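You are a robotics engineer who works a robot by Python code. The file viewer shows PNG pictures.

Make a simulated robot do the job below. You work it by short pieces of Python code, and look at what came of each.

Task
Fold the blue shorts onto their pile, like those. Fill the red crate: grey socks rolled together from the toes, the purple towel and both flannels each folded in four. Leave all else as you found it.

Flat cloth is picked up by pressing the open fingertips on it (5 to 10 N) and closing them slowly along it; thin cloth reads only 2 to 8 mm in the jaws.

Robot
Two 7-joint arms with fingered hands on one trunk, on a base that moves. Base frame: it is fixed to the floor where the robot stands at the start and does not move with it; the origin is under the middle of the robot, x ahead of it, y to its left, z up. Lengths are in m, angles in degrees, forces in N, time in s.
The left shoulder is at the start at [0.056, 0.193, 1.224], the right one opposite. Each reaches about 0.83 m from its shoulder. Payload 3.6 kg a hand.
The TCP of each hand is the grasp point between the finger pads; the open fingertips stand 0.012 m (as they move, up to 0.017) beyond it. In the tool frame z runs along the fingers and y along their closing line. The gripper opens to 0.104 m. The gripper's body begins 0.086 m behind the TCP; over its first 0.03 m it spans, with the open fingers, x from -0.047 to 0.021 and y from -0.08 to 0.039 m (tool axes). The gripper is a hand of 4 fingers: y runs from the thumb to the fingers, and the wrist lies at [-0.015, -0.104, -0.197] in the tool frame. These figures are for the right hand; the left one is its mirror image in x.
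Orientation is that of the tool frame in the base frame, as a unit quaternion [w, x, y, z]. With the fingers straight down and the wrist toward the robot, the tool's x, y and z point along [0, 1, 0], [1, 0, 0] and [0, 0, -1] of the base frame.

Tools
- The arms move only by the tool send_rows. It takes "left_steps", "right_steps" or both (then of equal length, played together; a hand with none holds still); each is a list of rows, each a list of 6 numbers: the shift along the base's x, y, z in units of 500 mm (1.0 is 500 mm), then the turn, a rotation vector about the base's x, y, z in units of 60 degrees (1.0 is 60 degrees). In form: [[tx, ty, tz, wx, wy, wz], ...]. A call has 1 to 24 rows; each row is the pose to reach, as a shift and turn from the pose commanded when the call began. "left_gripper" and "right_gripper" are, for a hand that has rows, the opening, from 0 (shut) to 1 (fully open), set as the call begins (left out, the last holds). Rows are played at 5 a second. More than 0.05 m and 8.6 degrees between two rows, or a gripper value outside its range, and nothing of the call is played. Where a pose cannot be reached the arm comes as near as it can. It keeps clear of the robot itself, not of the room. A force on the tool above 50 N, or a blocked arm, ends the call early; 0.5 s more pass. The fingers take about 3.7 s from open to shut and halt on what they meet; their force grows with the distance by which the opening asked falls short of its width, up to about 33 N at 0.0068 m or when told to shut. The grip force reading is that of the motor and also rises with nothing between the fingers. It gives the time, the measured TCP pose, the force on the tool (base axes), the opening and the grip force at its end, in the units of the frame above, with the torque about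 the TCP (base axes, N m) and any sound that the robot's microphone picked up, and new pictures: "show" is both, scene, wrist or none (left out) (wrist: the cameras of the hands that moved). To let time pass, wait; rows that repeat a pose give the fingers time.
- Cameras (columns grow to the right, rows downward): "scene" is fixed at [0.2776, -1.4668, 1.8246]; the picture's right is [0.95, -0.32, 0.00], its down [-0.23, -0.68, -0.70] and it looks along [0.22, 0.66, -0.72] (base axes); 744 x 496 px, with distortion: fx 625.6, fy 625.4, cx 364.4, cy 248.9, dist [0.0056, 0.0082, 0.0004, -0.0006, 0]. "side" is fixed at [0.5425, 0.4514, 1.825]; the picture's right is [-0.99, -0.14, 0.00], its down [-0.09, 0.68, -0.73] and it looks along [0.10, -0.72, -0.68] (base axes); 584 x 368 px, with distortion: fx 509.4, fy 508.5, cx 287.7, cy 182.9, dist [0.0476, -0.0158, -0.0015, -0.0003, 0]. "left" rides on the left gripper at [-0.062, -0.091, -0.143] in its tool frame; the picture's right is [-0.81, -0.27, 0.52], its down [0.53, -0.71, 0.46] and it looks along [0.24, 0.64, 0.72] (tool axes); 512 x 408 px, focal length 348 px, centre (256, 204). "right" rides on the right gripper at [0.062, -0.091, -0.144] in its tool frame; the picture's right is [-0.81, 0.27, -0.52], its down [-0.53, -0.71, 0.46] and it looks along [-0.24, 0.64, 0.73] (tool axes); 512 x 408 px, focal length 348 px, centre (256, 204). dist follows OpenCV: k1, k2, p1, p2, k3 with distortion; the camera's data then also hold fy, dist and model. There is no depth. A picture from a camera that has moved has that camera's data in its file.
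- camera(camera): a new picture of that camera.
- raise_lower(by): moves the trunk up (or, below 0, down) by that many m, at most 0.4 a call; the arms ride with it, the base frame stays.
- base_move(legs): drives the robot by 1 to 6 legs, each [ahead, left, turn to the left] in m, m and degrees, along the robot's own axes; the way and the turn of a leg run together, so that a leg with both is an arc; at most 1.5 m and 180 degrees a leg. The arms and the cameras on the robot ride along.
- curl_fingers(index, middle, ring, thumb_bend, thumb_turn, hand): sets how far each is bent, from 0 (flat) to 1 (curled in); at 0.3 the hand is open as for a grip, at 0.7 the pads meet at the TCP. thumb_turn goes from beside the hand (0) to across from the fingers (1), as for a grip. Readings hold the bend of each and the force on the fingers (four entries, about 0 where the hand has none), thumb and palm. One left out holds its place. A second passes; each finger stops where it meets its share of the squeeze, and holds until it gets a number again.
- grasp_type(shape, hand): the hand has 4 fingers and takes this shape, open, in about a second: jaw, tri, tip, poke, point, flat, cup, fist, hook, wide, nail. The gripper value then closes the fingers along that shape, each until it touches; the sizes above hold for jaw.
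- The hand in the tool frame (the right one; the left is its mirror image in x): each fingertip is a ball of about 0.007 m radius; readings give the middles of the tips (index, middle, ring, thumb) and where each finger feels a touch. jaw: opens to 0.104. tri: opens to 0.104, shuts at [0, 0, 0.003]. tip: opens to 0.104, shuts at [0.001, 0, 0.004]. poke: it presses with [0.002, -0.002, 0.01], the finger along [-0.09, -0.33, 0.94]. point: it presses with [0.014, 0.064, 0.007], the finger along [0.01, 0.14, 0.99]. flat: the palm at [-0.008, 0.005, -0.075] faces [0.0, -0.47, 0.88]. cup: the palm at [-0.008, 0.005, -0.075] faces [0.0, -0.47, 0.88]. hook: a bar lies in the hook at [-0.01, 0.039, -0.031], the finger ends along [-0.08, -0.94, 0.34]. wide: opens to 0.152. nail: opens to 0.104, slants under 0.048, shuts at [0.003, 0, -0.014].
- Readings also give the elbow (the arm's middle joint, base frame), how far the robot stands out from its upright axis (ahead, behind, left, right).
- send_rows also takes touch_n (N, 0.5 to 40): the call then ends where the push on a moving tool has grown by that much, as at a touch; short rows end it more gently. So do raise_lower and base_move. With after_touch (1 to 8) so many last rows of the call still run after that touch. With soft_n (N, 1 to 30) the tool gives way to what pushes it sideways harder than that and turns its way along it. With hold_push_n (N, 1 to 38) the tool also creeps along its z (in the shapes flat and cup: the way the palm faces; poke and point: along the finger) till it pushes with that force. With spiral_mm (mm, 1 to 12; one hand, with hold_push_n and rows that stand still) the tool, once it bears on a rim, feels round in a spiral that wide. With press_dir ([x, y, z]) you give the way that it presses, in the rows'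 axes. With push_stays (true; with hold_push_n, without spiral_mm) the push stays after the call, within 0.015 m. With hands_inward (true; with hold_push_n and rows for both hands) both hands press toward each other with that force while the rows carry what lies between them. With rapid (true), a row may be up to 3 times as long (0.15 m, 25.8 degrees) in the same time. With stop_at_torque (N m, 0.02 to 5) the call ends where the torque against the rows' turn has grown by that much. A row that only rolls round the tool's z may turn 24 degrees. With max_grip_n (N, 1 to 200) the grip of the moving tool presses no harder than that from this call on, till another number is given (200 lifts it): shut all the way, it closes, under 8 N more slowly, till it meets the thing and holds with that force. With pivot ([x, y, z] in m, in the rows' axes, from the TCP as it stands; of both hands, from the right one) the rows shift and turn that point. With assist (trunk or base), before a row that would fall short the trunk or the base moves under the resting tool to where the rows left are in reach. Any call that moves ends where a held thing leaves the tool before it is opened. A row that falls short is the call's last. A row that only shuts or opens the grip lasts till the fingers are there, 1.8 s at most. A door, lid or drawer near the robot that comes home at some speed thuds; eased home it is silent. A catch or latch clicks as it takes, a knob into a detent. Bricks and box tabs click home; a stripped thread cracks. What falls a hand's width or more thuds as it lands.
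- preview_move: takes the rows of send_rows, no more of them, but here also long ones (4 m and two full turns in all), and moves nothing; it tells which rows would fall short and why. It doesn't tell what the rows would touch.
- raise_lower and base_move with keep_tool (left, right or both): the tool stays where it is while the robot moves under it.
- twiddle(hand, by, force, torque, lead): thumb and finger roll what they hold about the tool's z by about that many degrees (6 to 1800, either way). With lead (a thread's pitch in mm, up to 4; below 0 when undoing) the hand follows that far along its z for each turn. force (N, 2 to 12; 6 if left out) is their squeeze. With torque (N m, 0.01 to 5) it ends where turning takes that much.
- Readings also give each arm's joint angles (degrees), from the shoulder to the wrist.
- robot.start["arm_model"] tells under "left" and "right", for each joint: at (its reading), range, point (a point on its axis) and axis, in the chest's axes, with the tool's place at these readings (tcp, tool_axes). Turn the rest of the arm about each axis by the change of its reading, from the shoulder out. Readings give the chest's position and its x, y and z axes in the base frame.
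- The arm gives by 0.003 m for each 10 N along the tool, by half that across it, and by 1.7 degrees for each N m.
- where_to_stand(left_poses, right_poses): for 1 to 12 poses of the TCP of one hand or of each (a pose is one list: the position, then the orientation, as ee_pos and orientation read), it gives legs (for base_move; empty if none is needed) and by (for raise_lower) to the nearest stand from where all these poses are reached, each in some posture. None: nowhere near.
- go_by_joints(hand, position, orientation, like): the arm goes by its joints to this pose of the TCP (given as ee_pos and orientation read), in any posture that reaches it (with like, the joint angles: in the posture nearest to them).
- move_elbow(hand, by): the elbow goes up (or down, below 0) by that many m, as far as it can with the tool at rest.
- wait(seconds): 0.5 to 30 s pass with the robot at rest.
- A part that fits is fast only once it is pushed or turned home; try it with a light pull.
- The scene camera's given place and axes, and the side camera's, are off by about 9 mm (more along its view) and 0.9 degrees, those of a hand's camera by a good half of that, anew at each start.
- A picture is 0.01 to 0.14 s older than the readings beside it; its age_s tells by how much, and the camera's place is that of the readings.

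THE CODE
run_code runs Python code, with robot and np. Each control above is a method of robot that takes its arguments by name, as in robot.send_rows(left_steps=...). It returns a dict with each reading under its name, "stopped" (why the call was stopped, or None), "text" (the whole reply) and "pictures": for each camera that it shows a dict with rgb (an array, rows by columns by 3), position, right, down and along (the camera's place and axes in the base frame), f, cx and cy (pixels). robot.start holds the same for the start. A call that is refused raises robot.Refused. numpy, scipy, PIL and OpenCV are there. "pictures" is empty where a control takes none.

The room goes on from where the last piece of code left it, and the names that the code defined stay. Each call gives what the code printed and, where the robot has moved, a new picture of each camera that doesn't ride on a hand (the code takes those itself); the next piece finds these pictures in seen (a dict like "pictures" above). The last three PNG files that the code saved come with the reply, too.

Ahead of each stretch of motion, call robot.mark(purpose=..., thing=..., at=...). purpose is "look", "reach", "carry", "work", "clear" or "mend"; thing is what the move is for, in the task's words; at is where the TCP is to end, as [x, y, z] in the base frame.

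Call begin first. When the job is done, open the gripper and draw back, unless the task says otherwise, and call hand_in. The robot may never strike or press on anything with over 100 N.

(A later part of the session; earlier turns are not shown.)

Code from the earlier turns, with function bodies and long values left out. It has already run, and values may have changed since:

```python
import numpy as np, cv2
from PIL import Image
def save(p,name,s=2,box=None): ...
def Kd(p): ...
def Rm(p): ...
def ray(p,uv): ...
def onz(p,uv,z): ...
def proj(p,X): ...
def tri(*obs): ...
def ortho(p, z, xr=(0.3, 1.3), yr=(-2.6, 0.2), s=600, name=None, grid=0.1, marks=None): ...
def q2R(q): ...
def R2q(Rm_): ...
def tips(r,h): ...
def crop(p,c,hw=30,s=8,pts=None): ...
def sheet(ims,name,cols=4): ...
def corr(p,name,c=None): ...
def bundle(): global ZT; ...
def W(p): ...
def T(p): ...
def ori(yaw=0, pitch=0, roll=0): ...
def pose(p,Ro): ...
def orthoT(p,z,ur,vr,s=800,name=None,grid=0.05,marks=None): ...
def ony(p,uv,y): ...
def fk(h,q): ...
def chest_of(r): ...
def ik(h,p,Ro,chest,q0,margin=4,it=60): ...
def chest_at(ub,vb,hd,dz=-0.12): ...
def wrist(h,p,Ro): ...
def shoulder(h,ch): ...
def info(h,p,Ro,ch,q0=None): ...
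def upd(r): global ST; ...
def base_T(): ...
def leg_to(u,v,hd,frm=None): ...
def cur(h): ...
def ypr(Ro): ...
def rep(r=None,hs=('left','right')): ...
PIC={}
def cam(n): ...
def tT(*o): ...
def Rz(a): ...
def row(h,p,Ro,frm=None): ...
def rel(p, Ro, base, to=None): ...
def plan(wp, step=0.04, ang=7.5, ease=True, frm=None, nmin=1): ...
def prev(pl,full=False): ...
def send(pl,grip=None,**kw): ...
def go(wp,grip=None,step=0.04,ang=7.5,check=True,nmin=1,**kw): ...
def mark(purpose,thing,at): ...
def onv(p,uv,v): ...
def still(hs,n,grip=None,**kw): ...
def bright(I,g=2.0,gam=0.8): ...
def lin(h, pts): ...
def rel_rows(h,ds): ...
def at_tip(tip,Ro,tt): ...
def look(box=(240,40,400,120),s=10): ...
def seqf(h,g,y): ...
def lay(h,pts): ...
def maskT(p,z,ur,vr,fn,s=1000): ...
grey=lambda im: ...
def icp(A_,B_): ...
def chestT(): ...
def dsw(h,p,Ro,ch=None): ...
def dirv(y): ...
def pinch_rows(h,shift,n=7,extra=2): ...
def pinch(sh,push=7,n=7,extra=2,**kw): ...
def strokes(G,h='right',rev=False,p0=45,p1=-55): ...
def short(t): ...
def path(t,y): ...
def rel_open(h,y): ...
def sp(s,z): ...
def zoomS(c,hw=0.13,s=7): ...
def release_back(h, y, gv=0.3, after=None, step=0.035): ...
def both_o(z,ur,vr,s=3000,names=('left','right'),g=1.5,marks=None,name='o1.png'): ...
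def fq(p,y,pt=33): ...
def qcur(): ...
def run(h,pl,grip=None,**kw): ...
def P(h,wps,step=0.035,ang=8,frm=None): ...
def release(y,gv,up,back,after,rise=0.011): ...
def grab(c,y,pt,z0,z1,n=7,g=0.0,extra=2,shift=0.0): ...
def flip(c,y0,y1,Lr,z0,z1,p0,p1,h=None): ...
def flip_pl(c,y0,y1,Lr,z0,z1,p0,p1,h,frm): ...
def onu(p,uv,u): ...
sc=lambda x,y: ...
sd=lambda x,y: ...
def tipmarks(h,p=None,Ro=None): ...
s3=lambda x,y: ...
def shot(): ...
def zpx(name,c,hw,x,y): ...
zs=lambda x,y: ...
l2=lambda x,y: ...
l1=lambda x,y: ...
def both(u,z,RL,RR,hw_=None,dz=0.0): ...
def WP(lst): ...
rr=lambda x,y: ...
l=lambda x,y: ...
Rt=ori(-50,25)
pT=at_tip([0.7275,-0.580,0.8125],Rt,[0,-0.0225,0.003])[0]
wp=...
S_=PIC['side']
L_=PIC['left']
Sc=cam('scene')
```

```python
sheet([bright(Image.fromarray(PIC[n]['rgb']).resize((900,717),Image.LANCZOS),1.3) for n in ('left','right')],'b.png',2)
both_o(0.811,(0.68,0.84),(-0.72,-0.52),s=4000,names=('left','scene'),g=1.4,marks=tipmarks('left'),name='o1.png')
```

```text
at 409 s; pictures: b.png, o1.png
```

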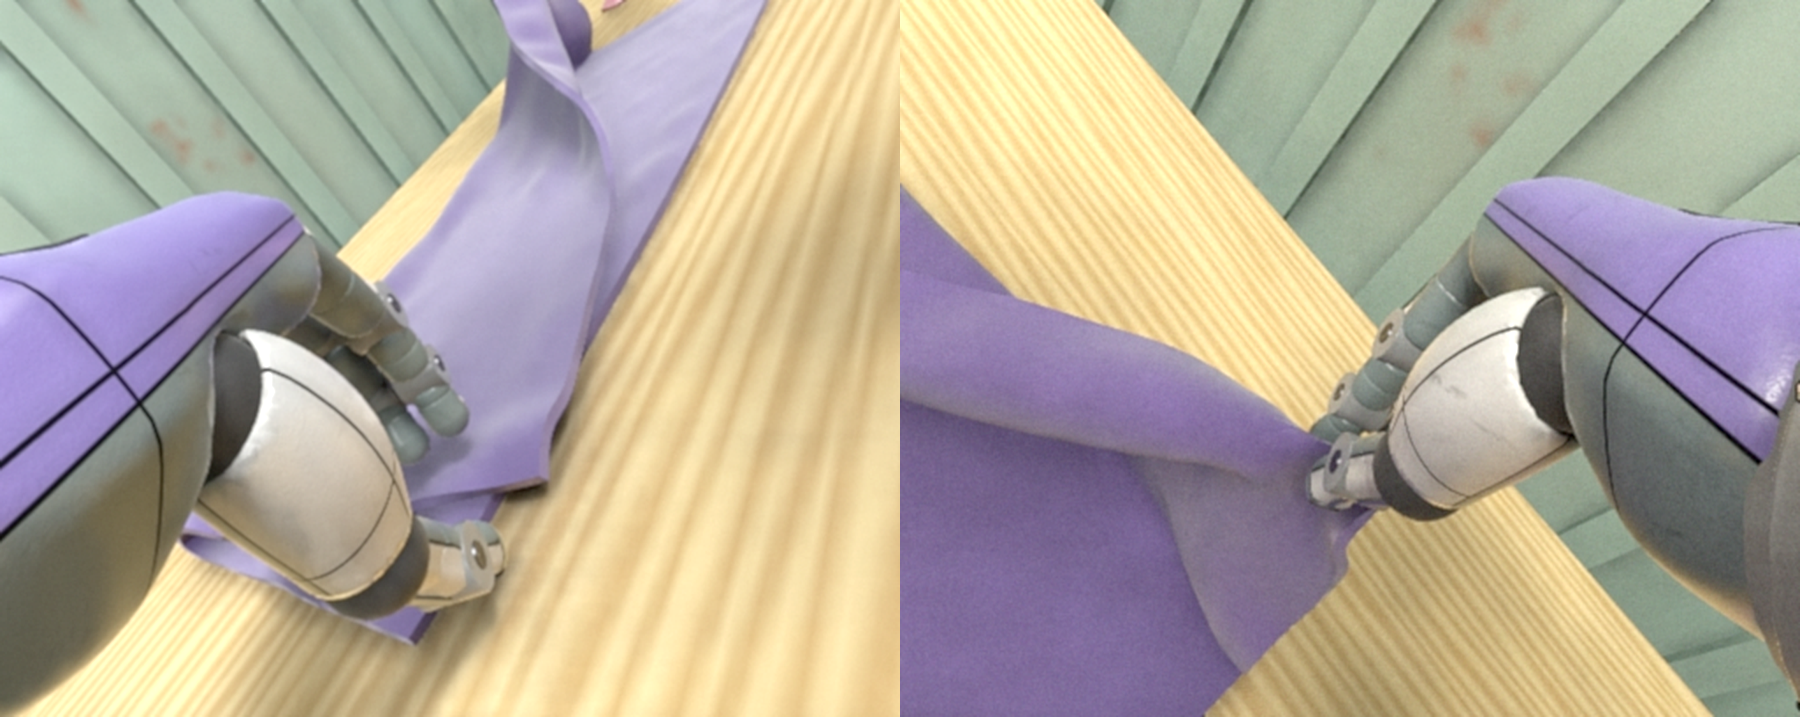

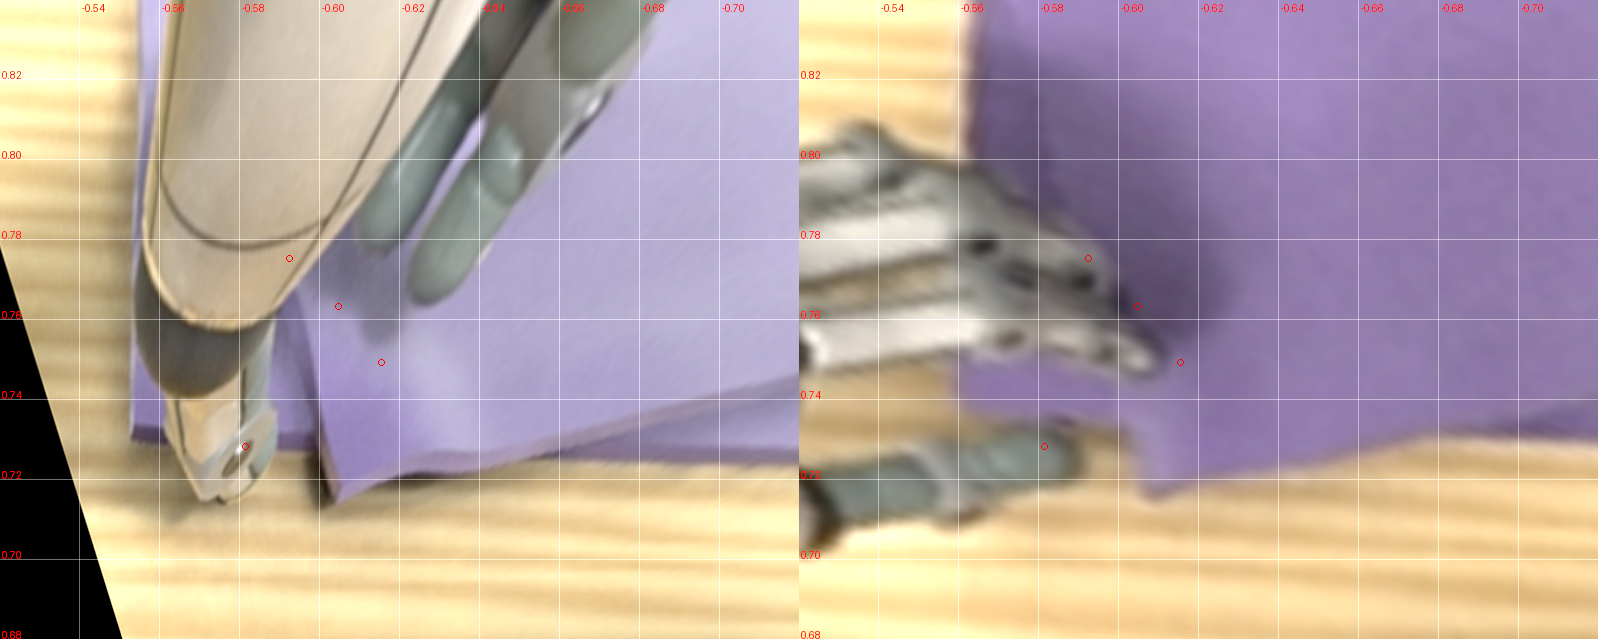

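```python
pl_,Rl=cur('left'); pr_,Rr=cur('right')
tt=[0,-0.0225,0.003]
wl=[at_tip((0.725,-0.586,0.826),Rl,tt),at_tip((0.7225,-0.605,0.829),Rl,tt),at_tip((0.7225,-0.6125,0.821),Rl,tt)]
wr=[(np.array([0.905,-1.096,0.95]),ori(25,11)),(np.array([0.875,-1.088,0.93]),ori(25,16)),(np.array([0.855,-1.082,0.912]),ori(25,20))]
mark('mend','purple towel',wl[-1][0])
r=go({'left':wl,'right':wr},step=0.02,ang=5)
for n in ('scene','side','left','right'): cam(n)
sheet([bright(Image.fromarray(PIC[n]['rgb']).resize((900,717),Image.LANCZOS),1.3) for n in ('left','right')],'b.png',2)
both_o(0.811,(0.68,0.84),(-0.72,-0.52),s=4000,names=('left','scene'),g=1.4,marks=tipmarks('left'),name='o1.png')
print(tipmarks('left').round(4))
```

```text
left p [ 0.7341 -0.6276  0.8329] ypr [-50.4  24.7   0. ] F [-0.2, 0.3, 0.4] w 0.0297 gf 0.0 ff [0.1, 0.0, 0.1, 0.1, 0.1, 0.1] q [-57, 99, 51, 117, -1, 10, 68] elb [ 0.43 -0.35  1.13]
right p [ 0.8558 -1.0819  0.9116] ypr [24.9 20.1  0.2] F [-0.6, -0.1, 0.4] w 0.0 gf 32.9 ff [0.0, 0.0, 0.0, 0.0, 0.1, 0.0] q [66, 67, -40, 114, 56, -40, 20] elb [ 0.47 -1.32  1.04]
base [ 0.288 -0.848  0.55 ] t 410.4 
[[ 0.7429 -0.6483  0.8384]
 [ 0.7568 -0.6374  0.8389]
 [ 0.7687 -0.6253  0.8418]
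 [ 0.722  -0.614   0.8214]]
at 410 s; pictures: scene, side, b.png, o1.png
```

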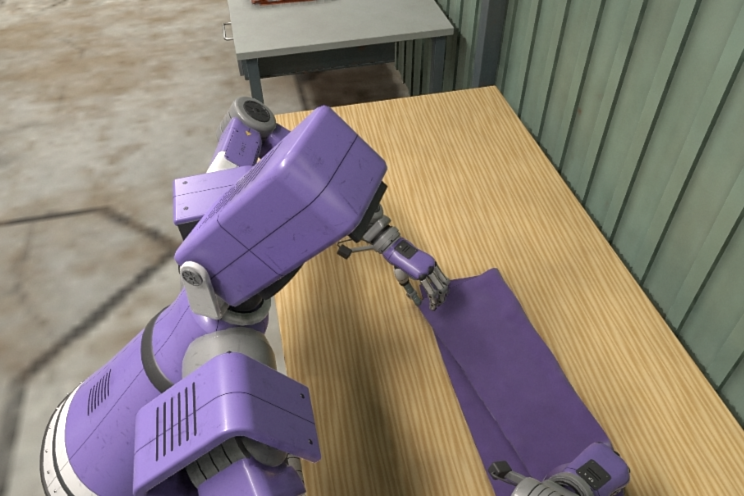

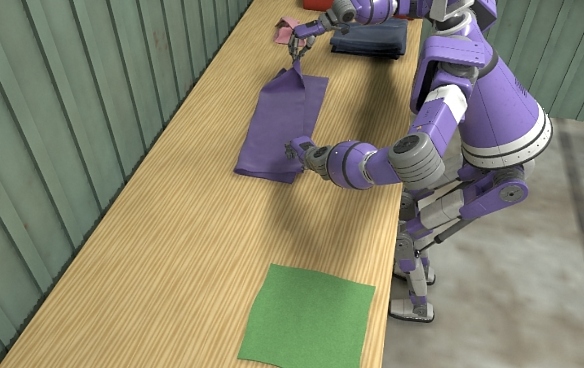

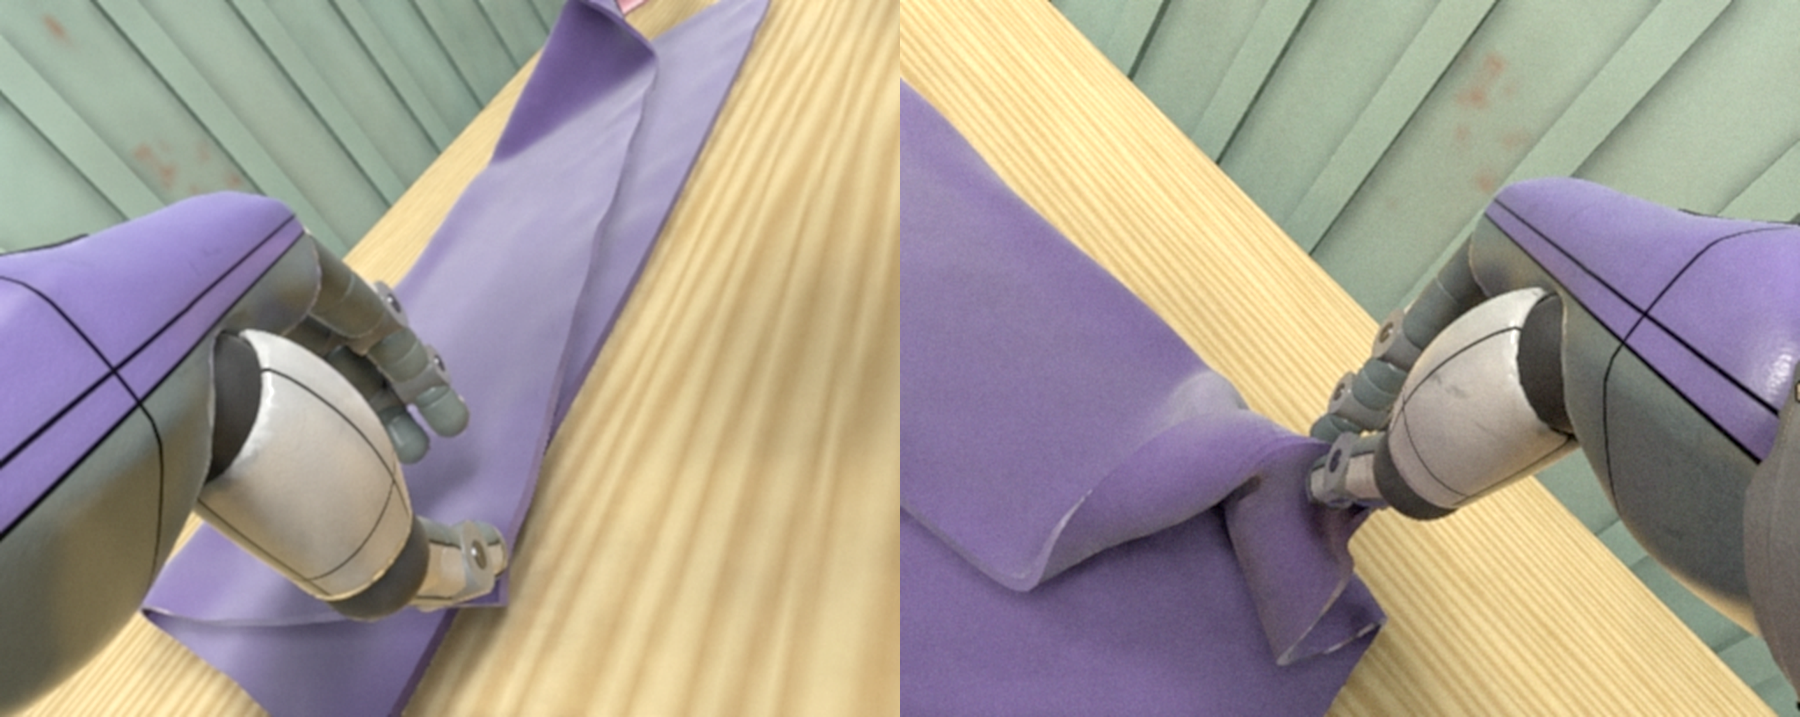

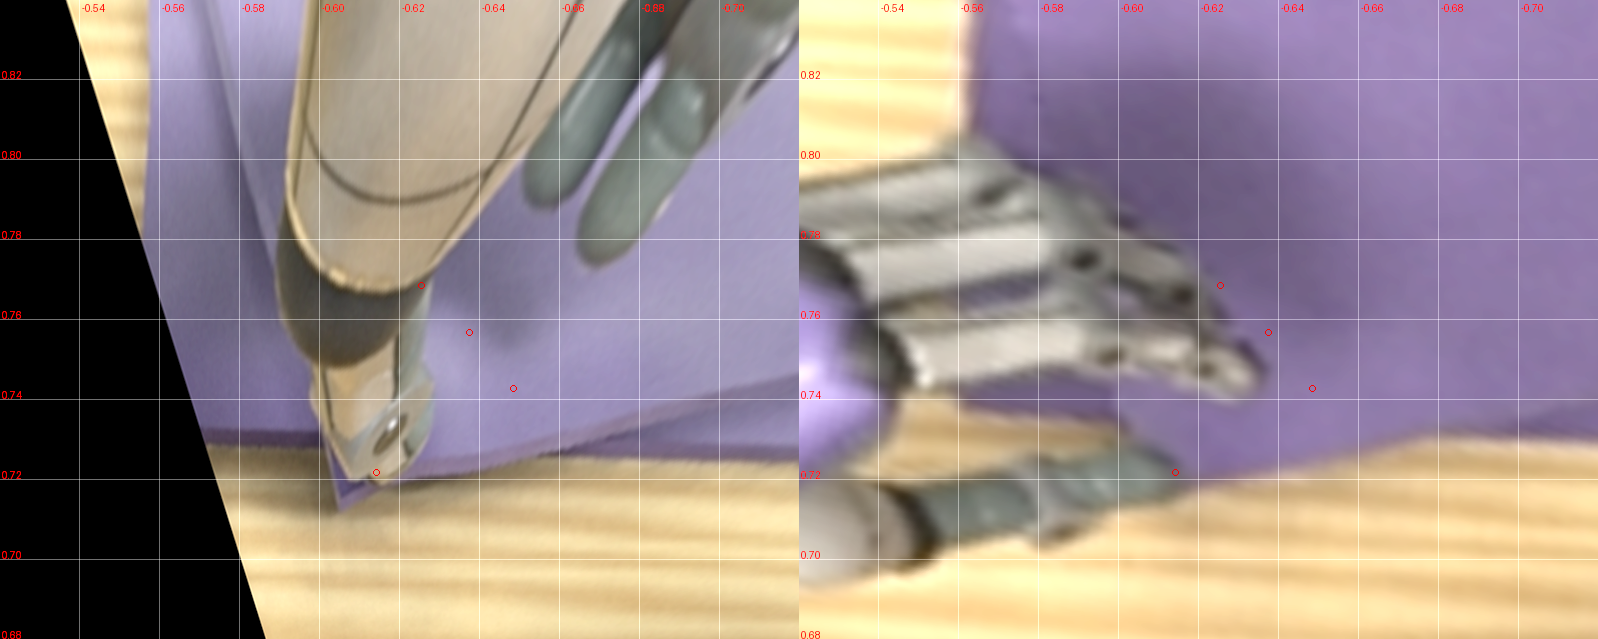

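```python
p,Rl=cur('left')
mark('mend','purple towel',p+[0.006,0.05,-0.007])
rows=[[float(a) for a in np.r_[W(np.array([0.002,0.002,-0.004]))/0.5,0,0,0]]]*3
r=upd(robot.send_rows(left_steps=rows,hold_push_n=4,press_dir=[0,0,-1])); rep(r,['left']); print(tipmarks('left').round(4))
cam('left'); I1=bright(Image.fromarray(PIC['left']['rgb']).resize((900,717),Image.LANCZOS),1.3)
I1.save('b.png')
```

```text
left p [ 0.7362 -0.626   0.8244] ypr [-50.3  24.7   0. ] F [-0.1, 0.4, 1.2] w 0.0295 gf 0.1 ff [0.0, 0.0, 0.0, 0.0, 0.0, 0.0] q [-62, 99, 55, 115, 3, 10, 64] elb [ 0.43 -0.35  1.12]
base [ 0.288 -0.848  0.55 ] t 411.5 
[[ 0.7451 -0.6467  0.8299]
 [ 0.759  -0.6358  0.8304]
 [ 0.7709 -0.6236  0.8333]
 [ 0.7241 -0.6125  0.8129]]
at 412 s; pictures: scene, side, b.png
```

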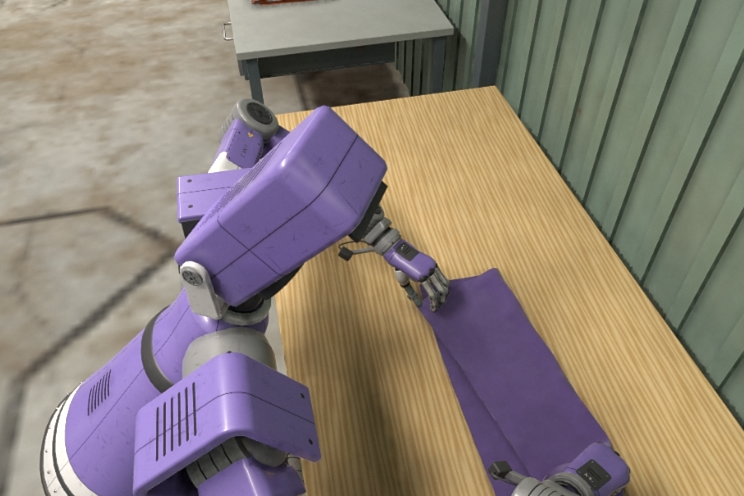

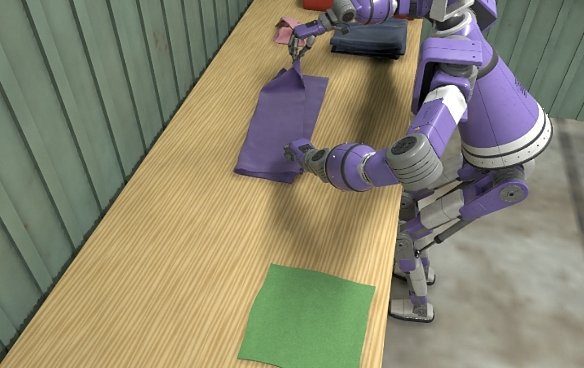

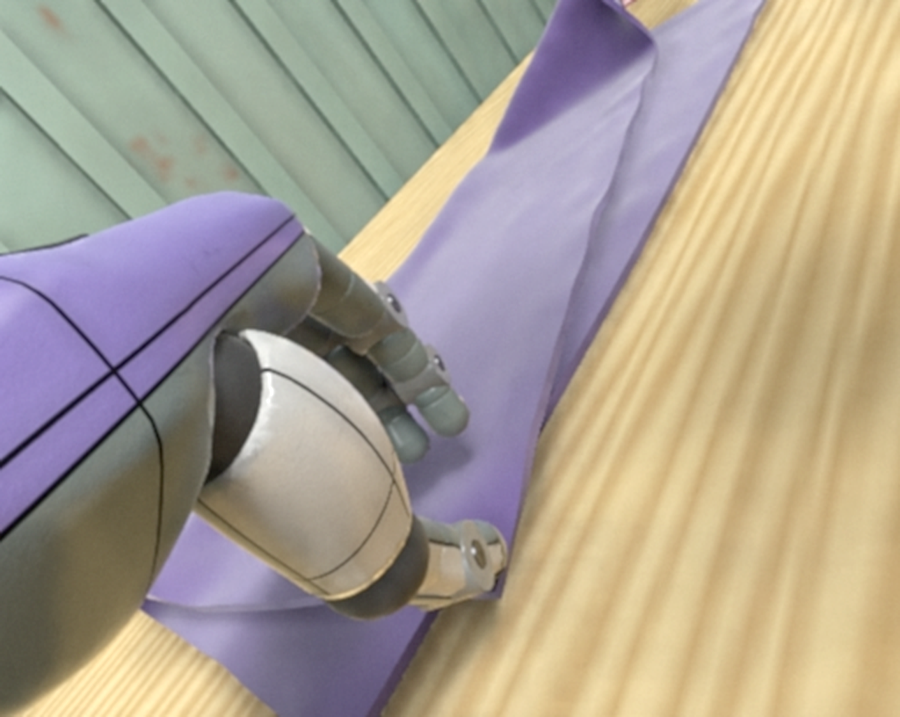

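```python
sh=np.array([0.0,0.047,0])
fr=[0,0,0.1,0.25,0.42,0.6,0.77,0.91,1.0]
rows=[[float(a) for a in np.r_[W(sh*f)/0.5,0,0,0]] for f in fr]
r=upd(robot.send_rows(left_steps=rows,hold_push_n=4,press_dir=[0,0,-1])); rep(r,['left']); print(tipmarks('left').round(4))
for n in ('scene','side','left','right'): cam(n)
sheet([bright(Image.fromarray(PIC[n]['rgb']).resize((900,717),Image.LANCZOS),1.3) for n in ('left','right')],'b.png',2)
both_o(0.811,(0.68,0.84),(-0.72,-0.52),s=4000,names=('left','scene'),g=1.4,marks=tipmarks('left'),name='o1.png')
```

```text
left p [ 0.7367 -0.579   0.8225] ypr [-50.3  24.7   0. ] F [-0.7, -1.8, 4.1] w 0.0298 gf 0.1 ff [0.0, 0.0, 0.1, 0.0, 0.1, 0.0] q [-58, 96, 51, 109, -2, 20, 67] elb [ 0.42 -0.35  1.13]
base [ 0.288 -0.848  0.55 ] t 413.8 
[[ 0.7455 -0.5997  0.828 ]
 [ 0.7594 -0.5887  0.8285]
 [ 0.7714 -0.5766  0.8314]
 [ 0.7255 -0.5648  0.8111]]
at 414 s; pictures: scene, side, b.png, o1.png
```

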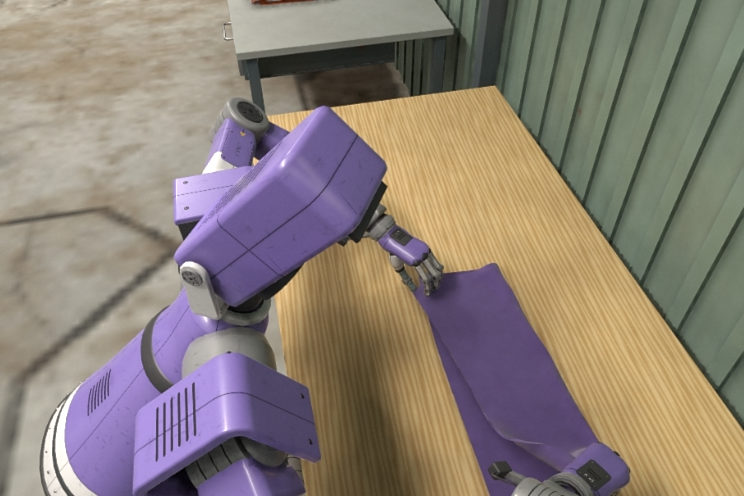

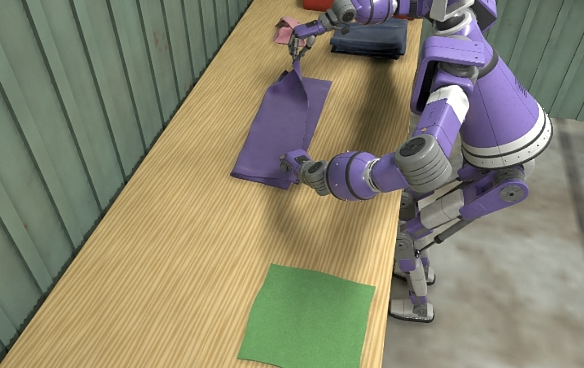

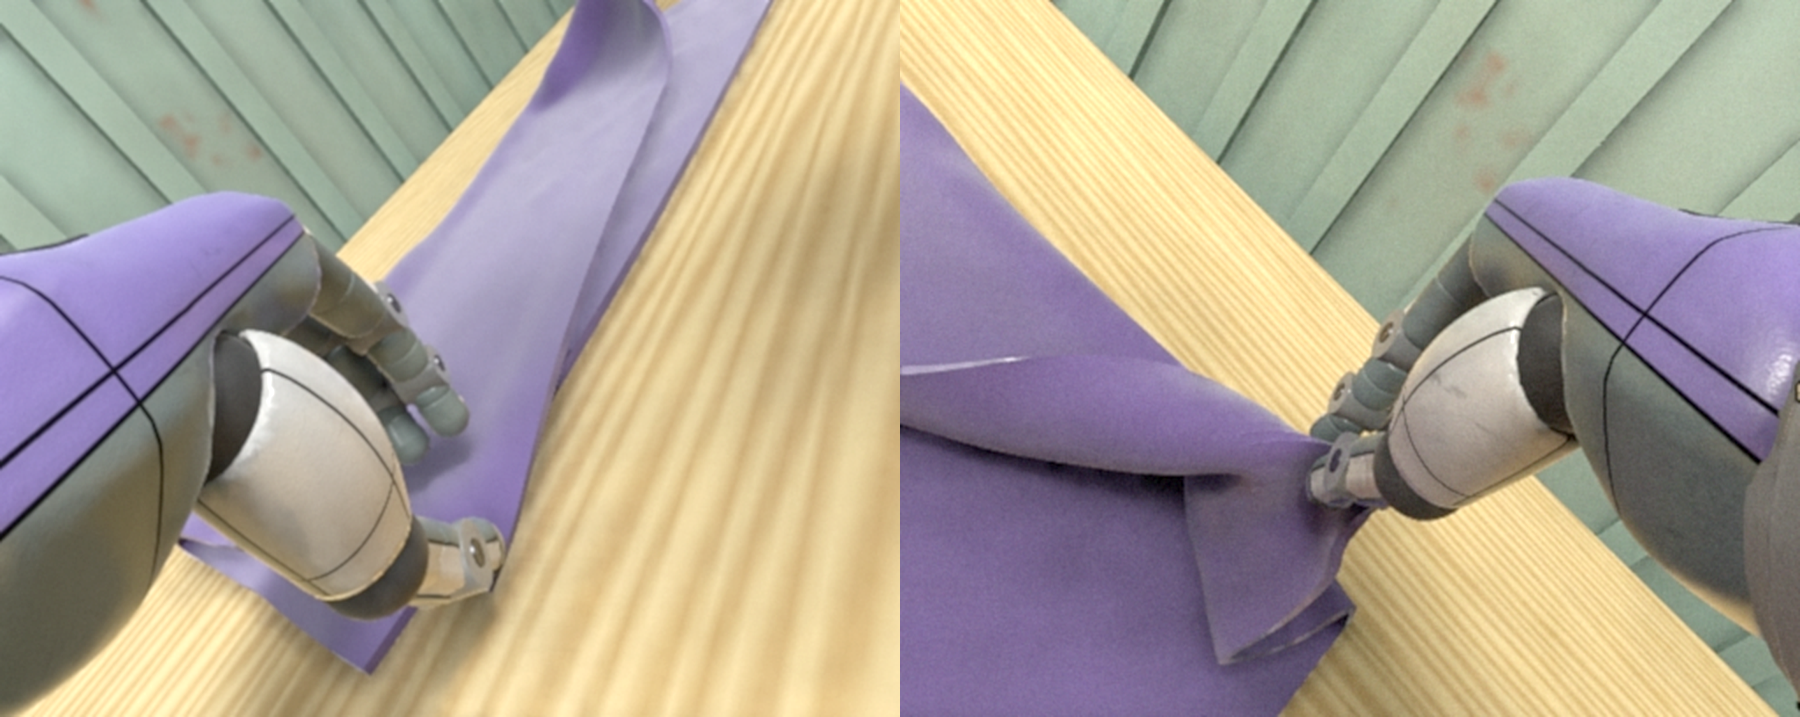

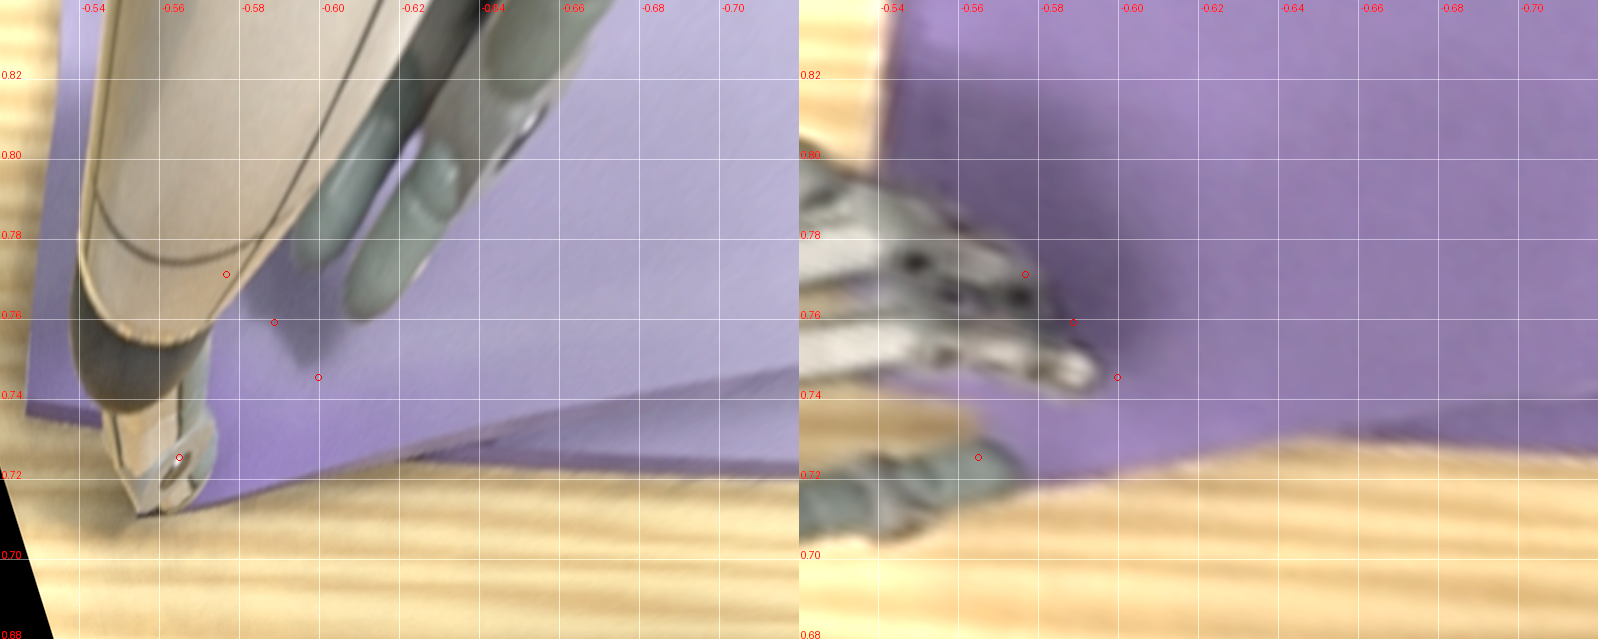

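```python
zoomS([0.85,-1.07,0.87],hw=0.16)
both_o(0.807,(0.68,1.0),(-1.2,-0.48),s=1300,names=('scene','side'),g=1.2,name='c.png')
bright(orthoT(PIC['right'],0.807,(0.68,1.0),(-1.2,-0.88),2500,grid=0.02,marks=tipmarks('right')),1.4).save('o1.png')
```

```text
at 414 s; pictures: zoom.png, c.png, o1.png
```

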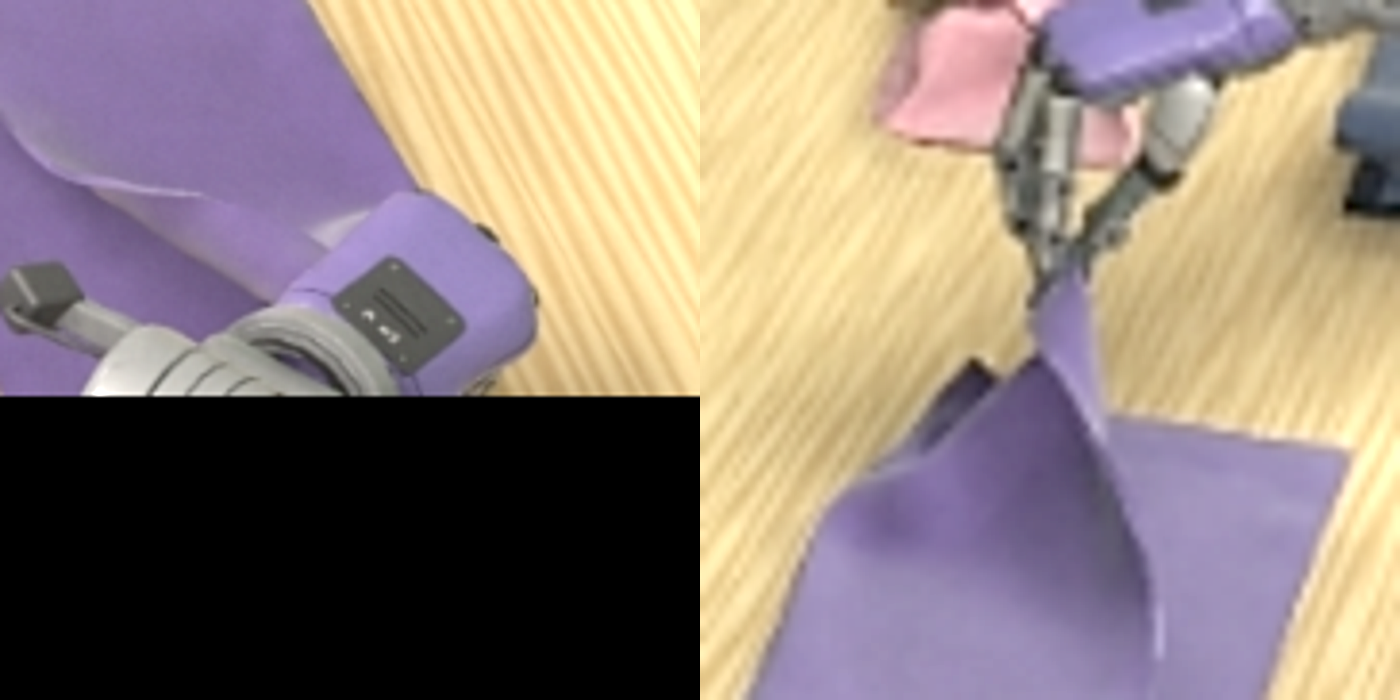

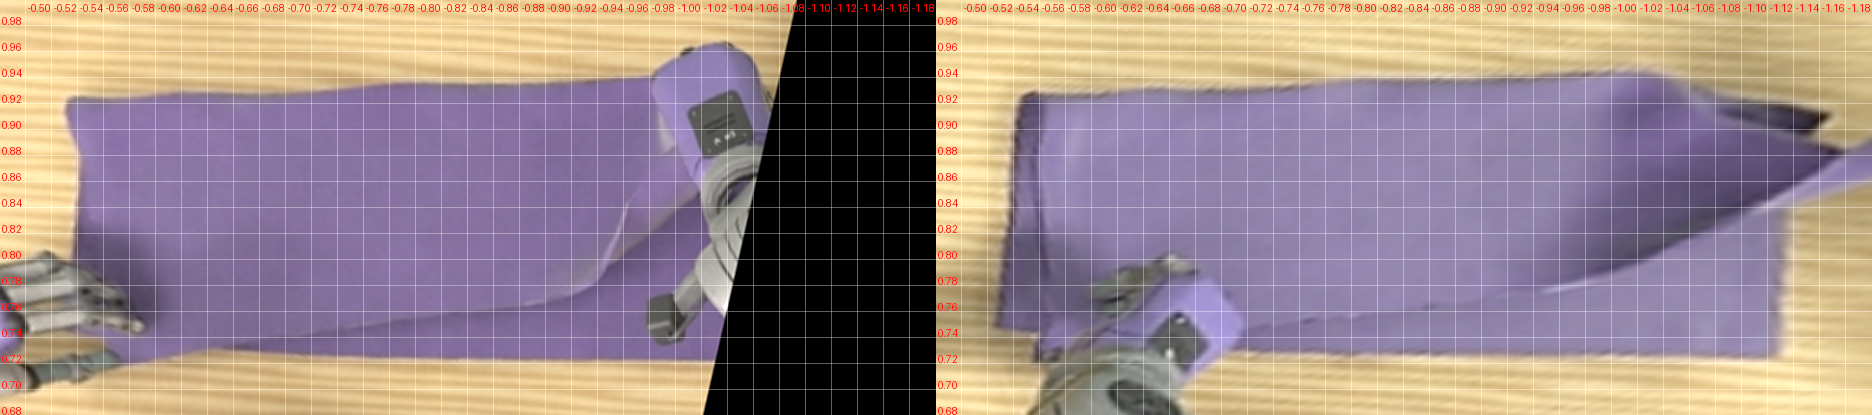

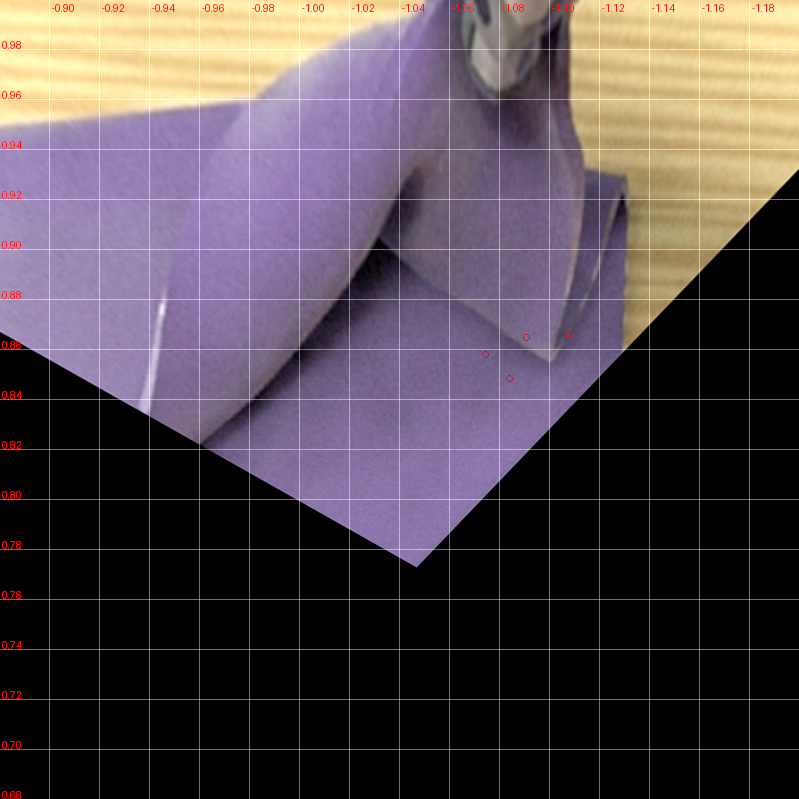

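```python
wr=[(np.array([0.815,-1.094,0.897]),ori(24,27)),(np.array([0.775,-1.101,0.868]),ori(23,33)),(np.array([0.752,-1.102,0.836]),ori(22,36))]
mark('work','purple towel',wr[-1][0])
print(prev(plan({'right':wr},0.025,6)))
r=go({'right':wr},step=0.025,ang=6)
for n in ('scene','side','left','right'): cam(n)
sheet([bright(Image.fromarray(PIC[n]['rgb']).resize((900,717),Image.LANCZOS),1.3) for n in ('left','right')],'b.png',2)
both_o(0.81,(0.66,1.0),(-1.2,-0.48),s=1300,names=('scene','side'),g=1.2,name='c.png')
zoomS([0.78,-1.07,0.83],hw=0.16)
```

```text
every row is in reach
right p [ 0.752  -1.1026  0.8356] ypr [22.  36.1 -0. ] F [-0.1, 0.4, 0.4] w 0.0 gf 33.7 ff [0.0, 0.0, 0.0, 0.0, 0.1, 0.1] q [0, 64, -1, 125, -7, -12, 61] elb [ 0.32 -1.32  1.01]
base [ 0.288 -0.848  0.55 ] t 415.7
at 416 s; pictures: scene, side, b.png, c.png, zoom.png
```

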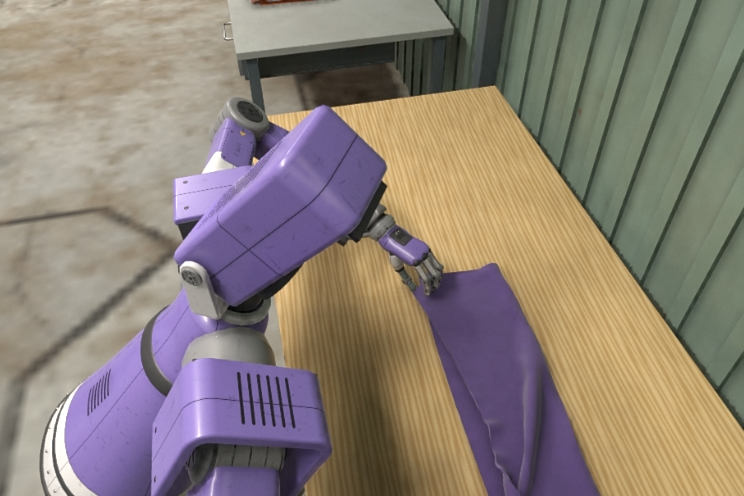

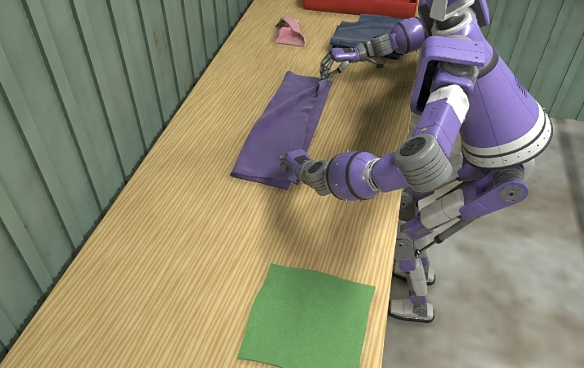

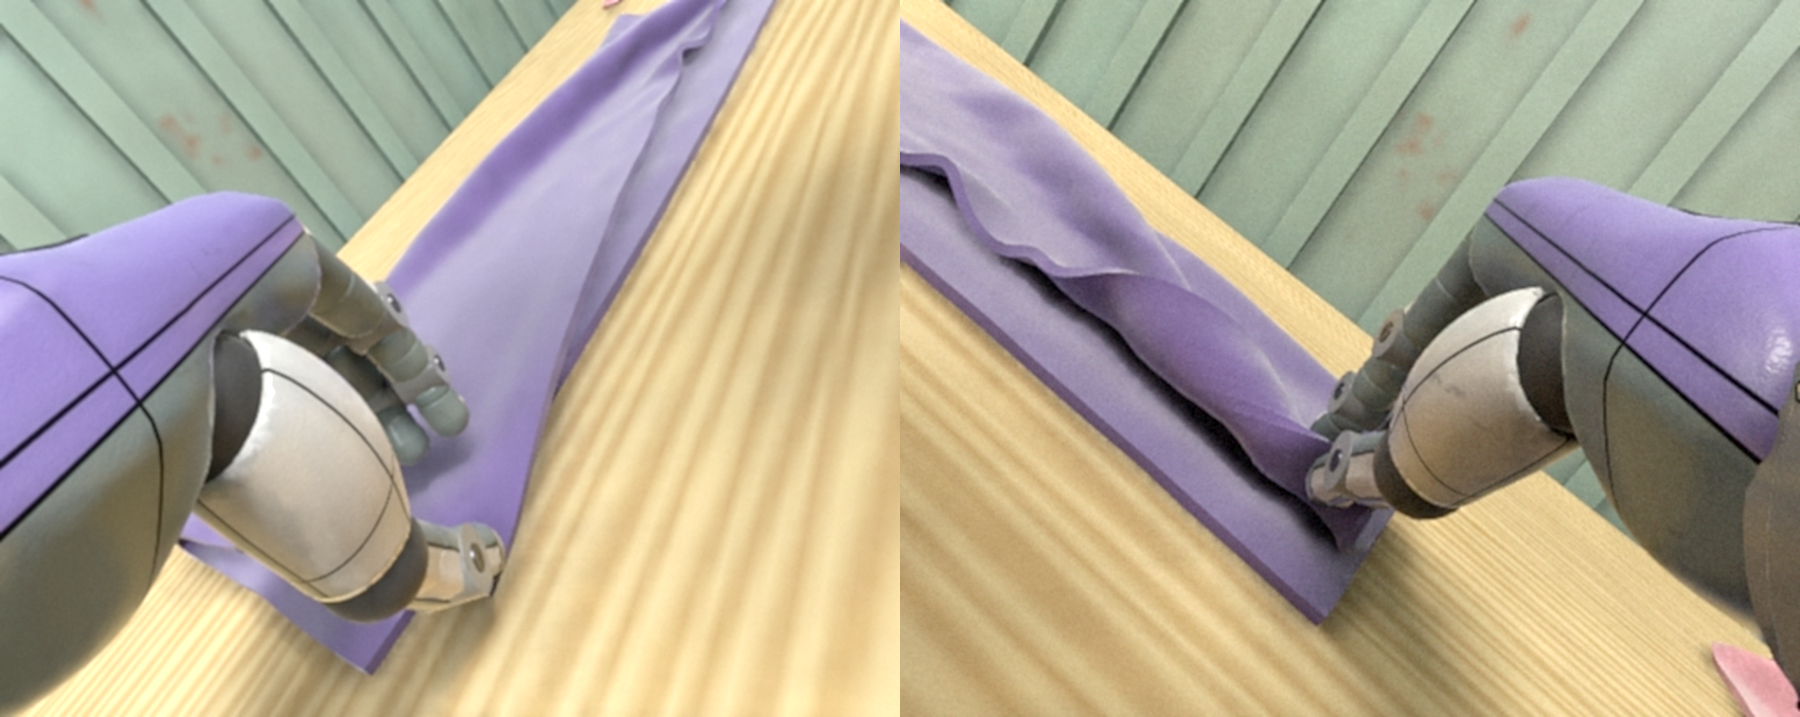

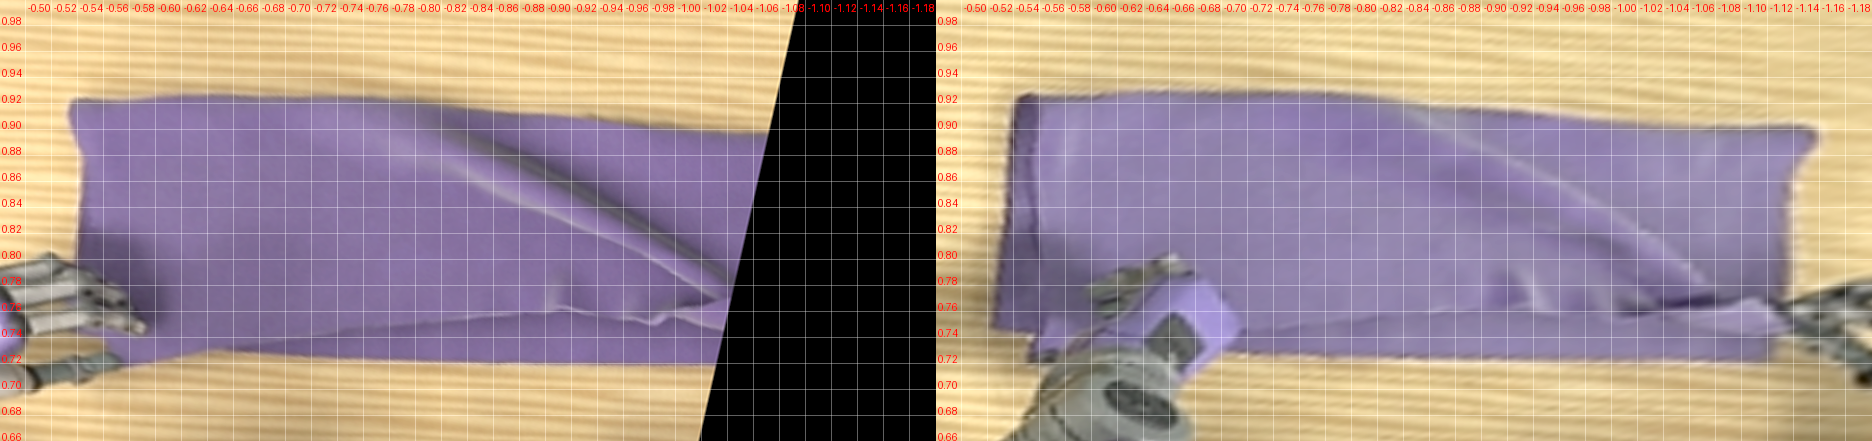

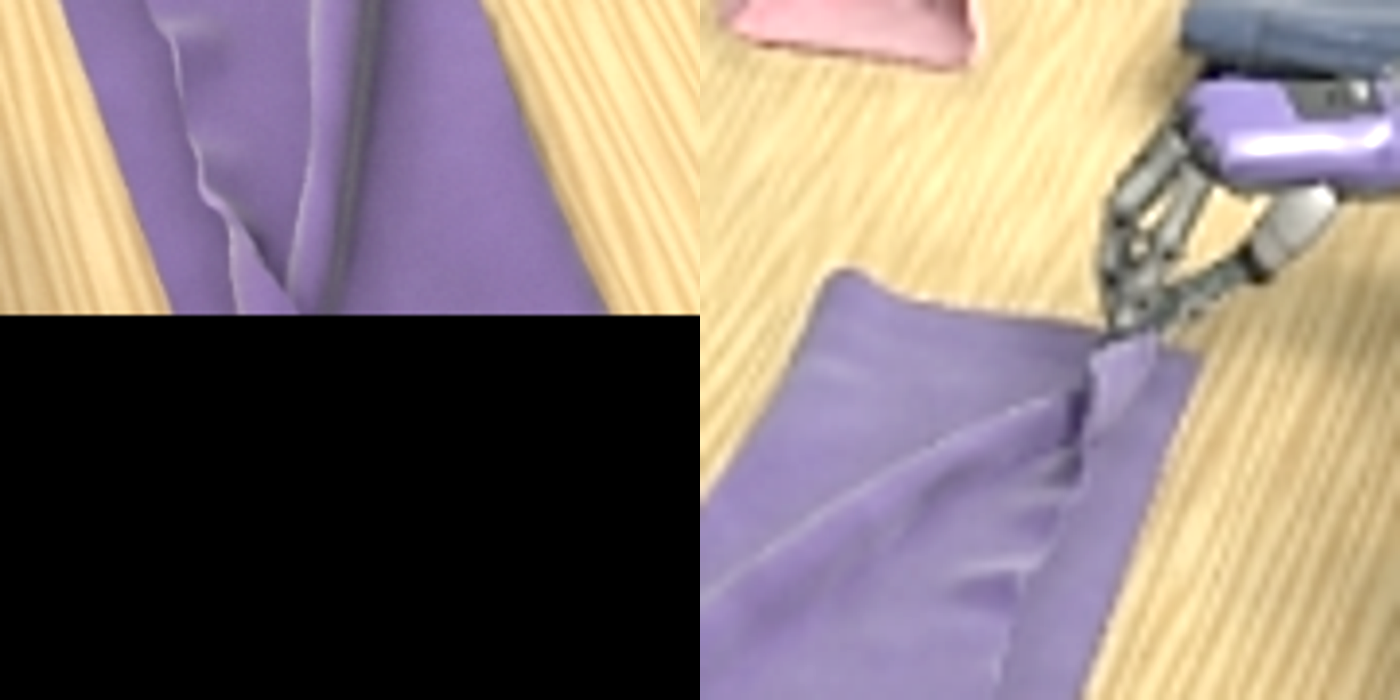

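```python
p,Rl=cur('left')
mark('work','purple towel',p+[0.002,0.03,0])
fr=[0,0,0,0,0.12,0.32,0.54,0.74,0.9,1.0]
sh=np.array([0.002,0.03,0])
rl=[[float(a) for a in np.r_[W(sh*f)/0.5,0,0,0]] for f in fr]
rr=[[float(a) for a in np.r_[W(np.array([-0.002,-0.001,-0.009])*min(1,(k+1)/2))/0.5,0,0,0]] for k in range(len(fr))]
r=upd(robot.send_rows(left_steps=rl,right_steps=rr,hold_push_n=4.5,press_dir=[0,0,-1])); rep(r,['left','right']); print(tipmarks('left').round(4))
for n in ('scene','side','left','right'): cam(n)
sheet([bright(Image.fromarray(PIC[n]['rgb']).resize((900,717),Image.LANCZOS),1.3) for n in ('left','right')],'b.png',2)
both_o(0.81,(0.66,1.0),(-1.2,-0.48),s=1300,names=('scene','side'),g=1.2,name='c.png')
```

```text
left p [ 0.738  -0.5491  0.8232] ypr [-50.3  24.7   0. ] F [-0.2, -1.6, 3.7] w 0.0297 gf 0.0 ff [0.0, 0.0, 0.0, 0.0, 0.1, 0.0] q [-56, 95, 50, 104, -3, 26, 68] elb [ 0.41 -0.35  1.13]
right p [ 0.7496 -1.1033  0.8227] ypr [22.1 36.   0. ] F [-0.6, 0.7, 3.2] w 0.0 gf 33.1 ff [0.0, 0.0, 0.0, 0.0, 0.1, 0.0] q [0, 62, -2, 123, -8, -10, 60] elb [ 0.32 -1.32  1.  ]
base [ 0.288 -0.848  0.55 ] t 418.4 
[[ 0.7468 -0.5698  0.8287]
 [ 0.7607 -0.5588  0.8292]
 [ 0.7727 -0.5467  0.8321]
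 [ 0.726  -0.5356  0.8114]]
at 418 s; pictures: scene, side, b.png, c.png
```

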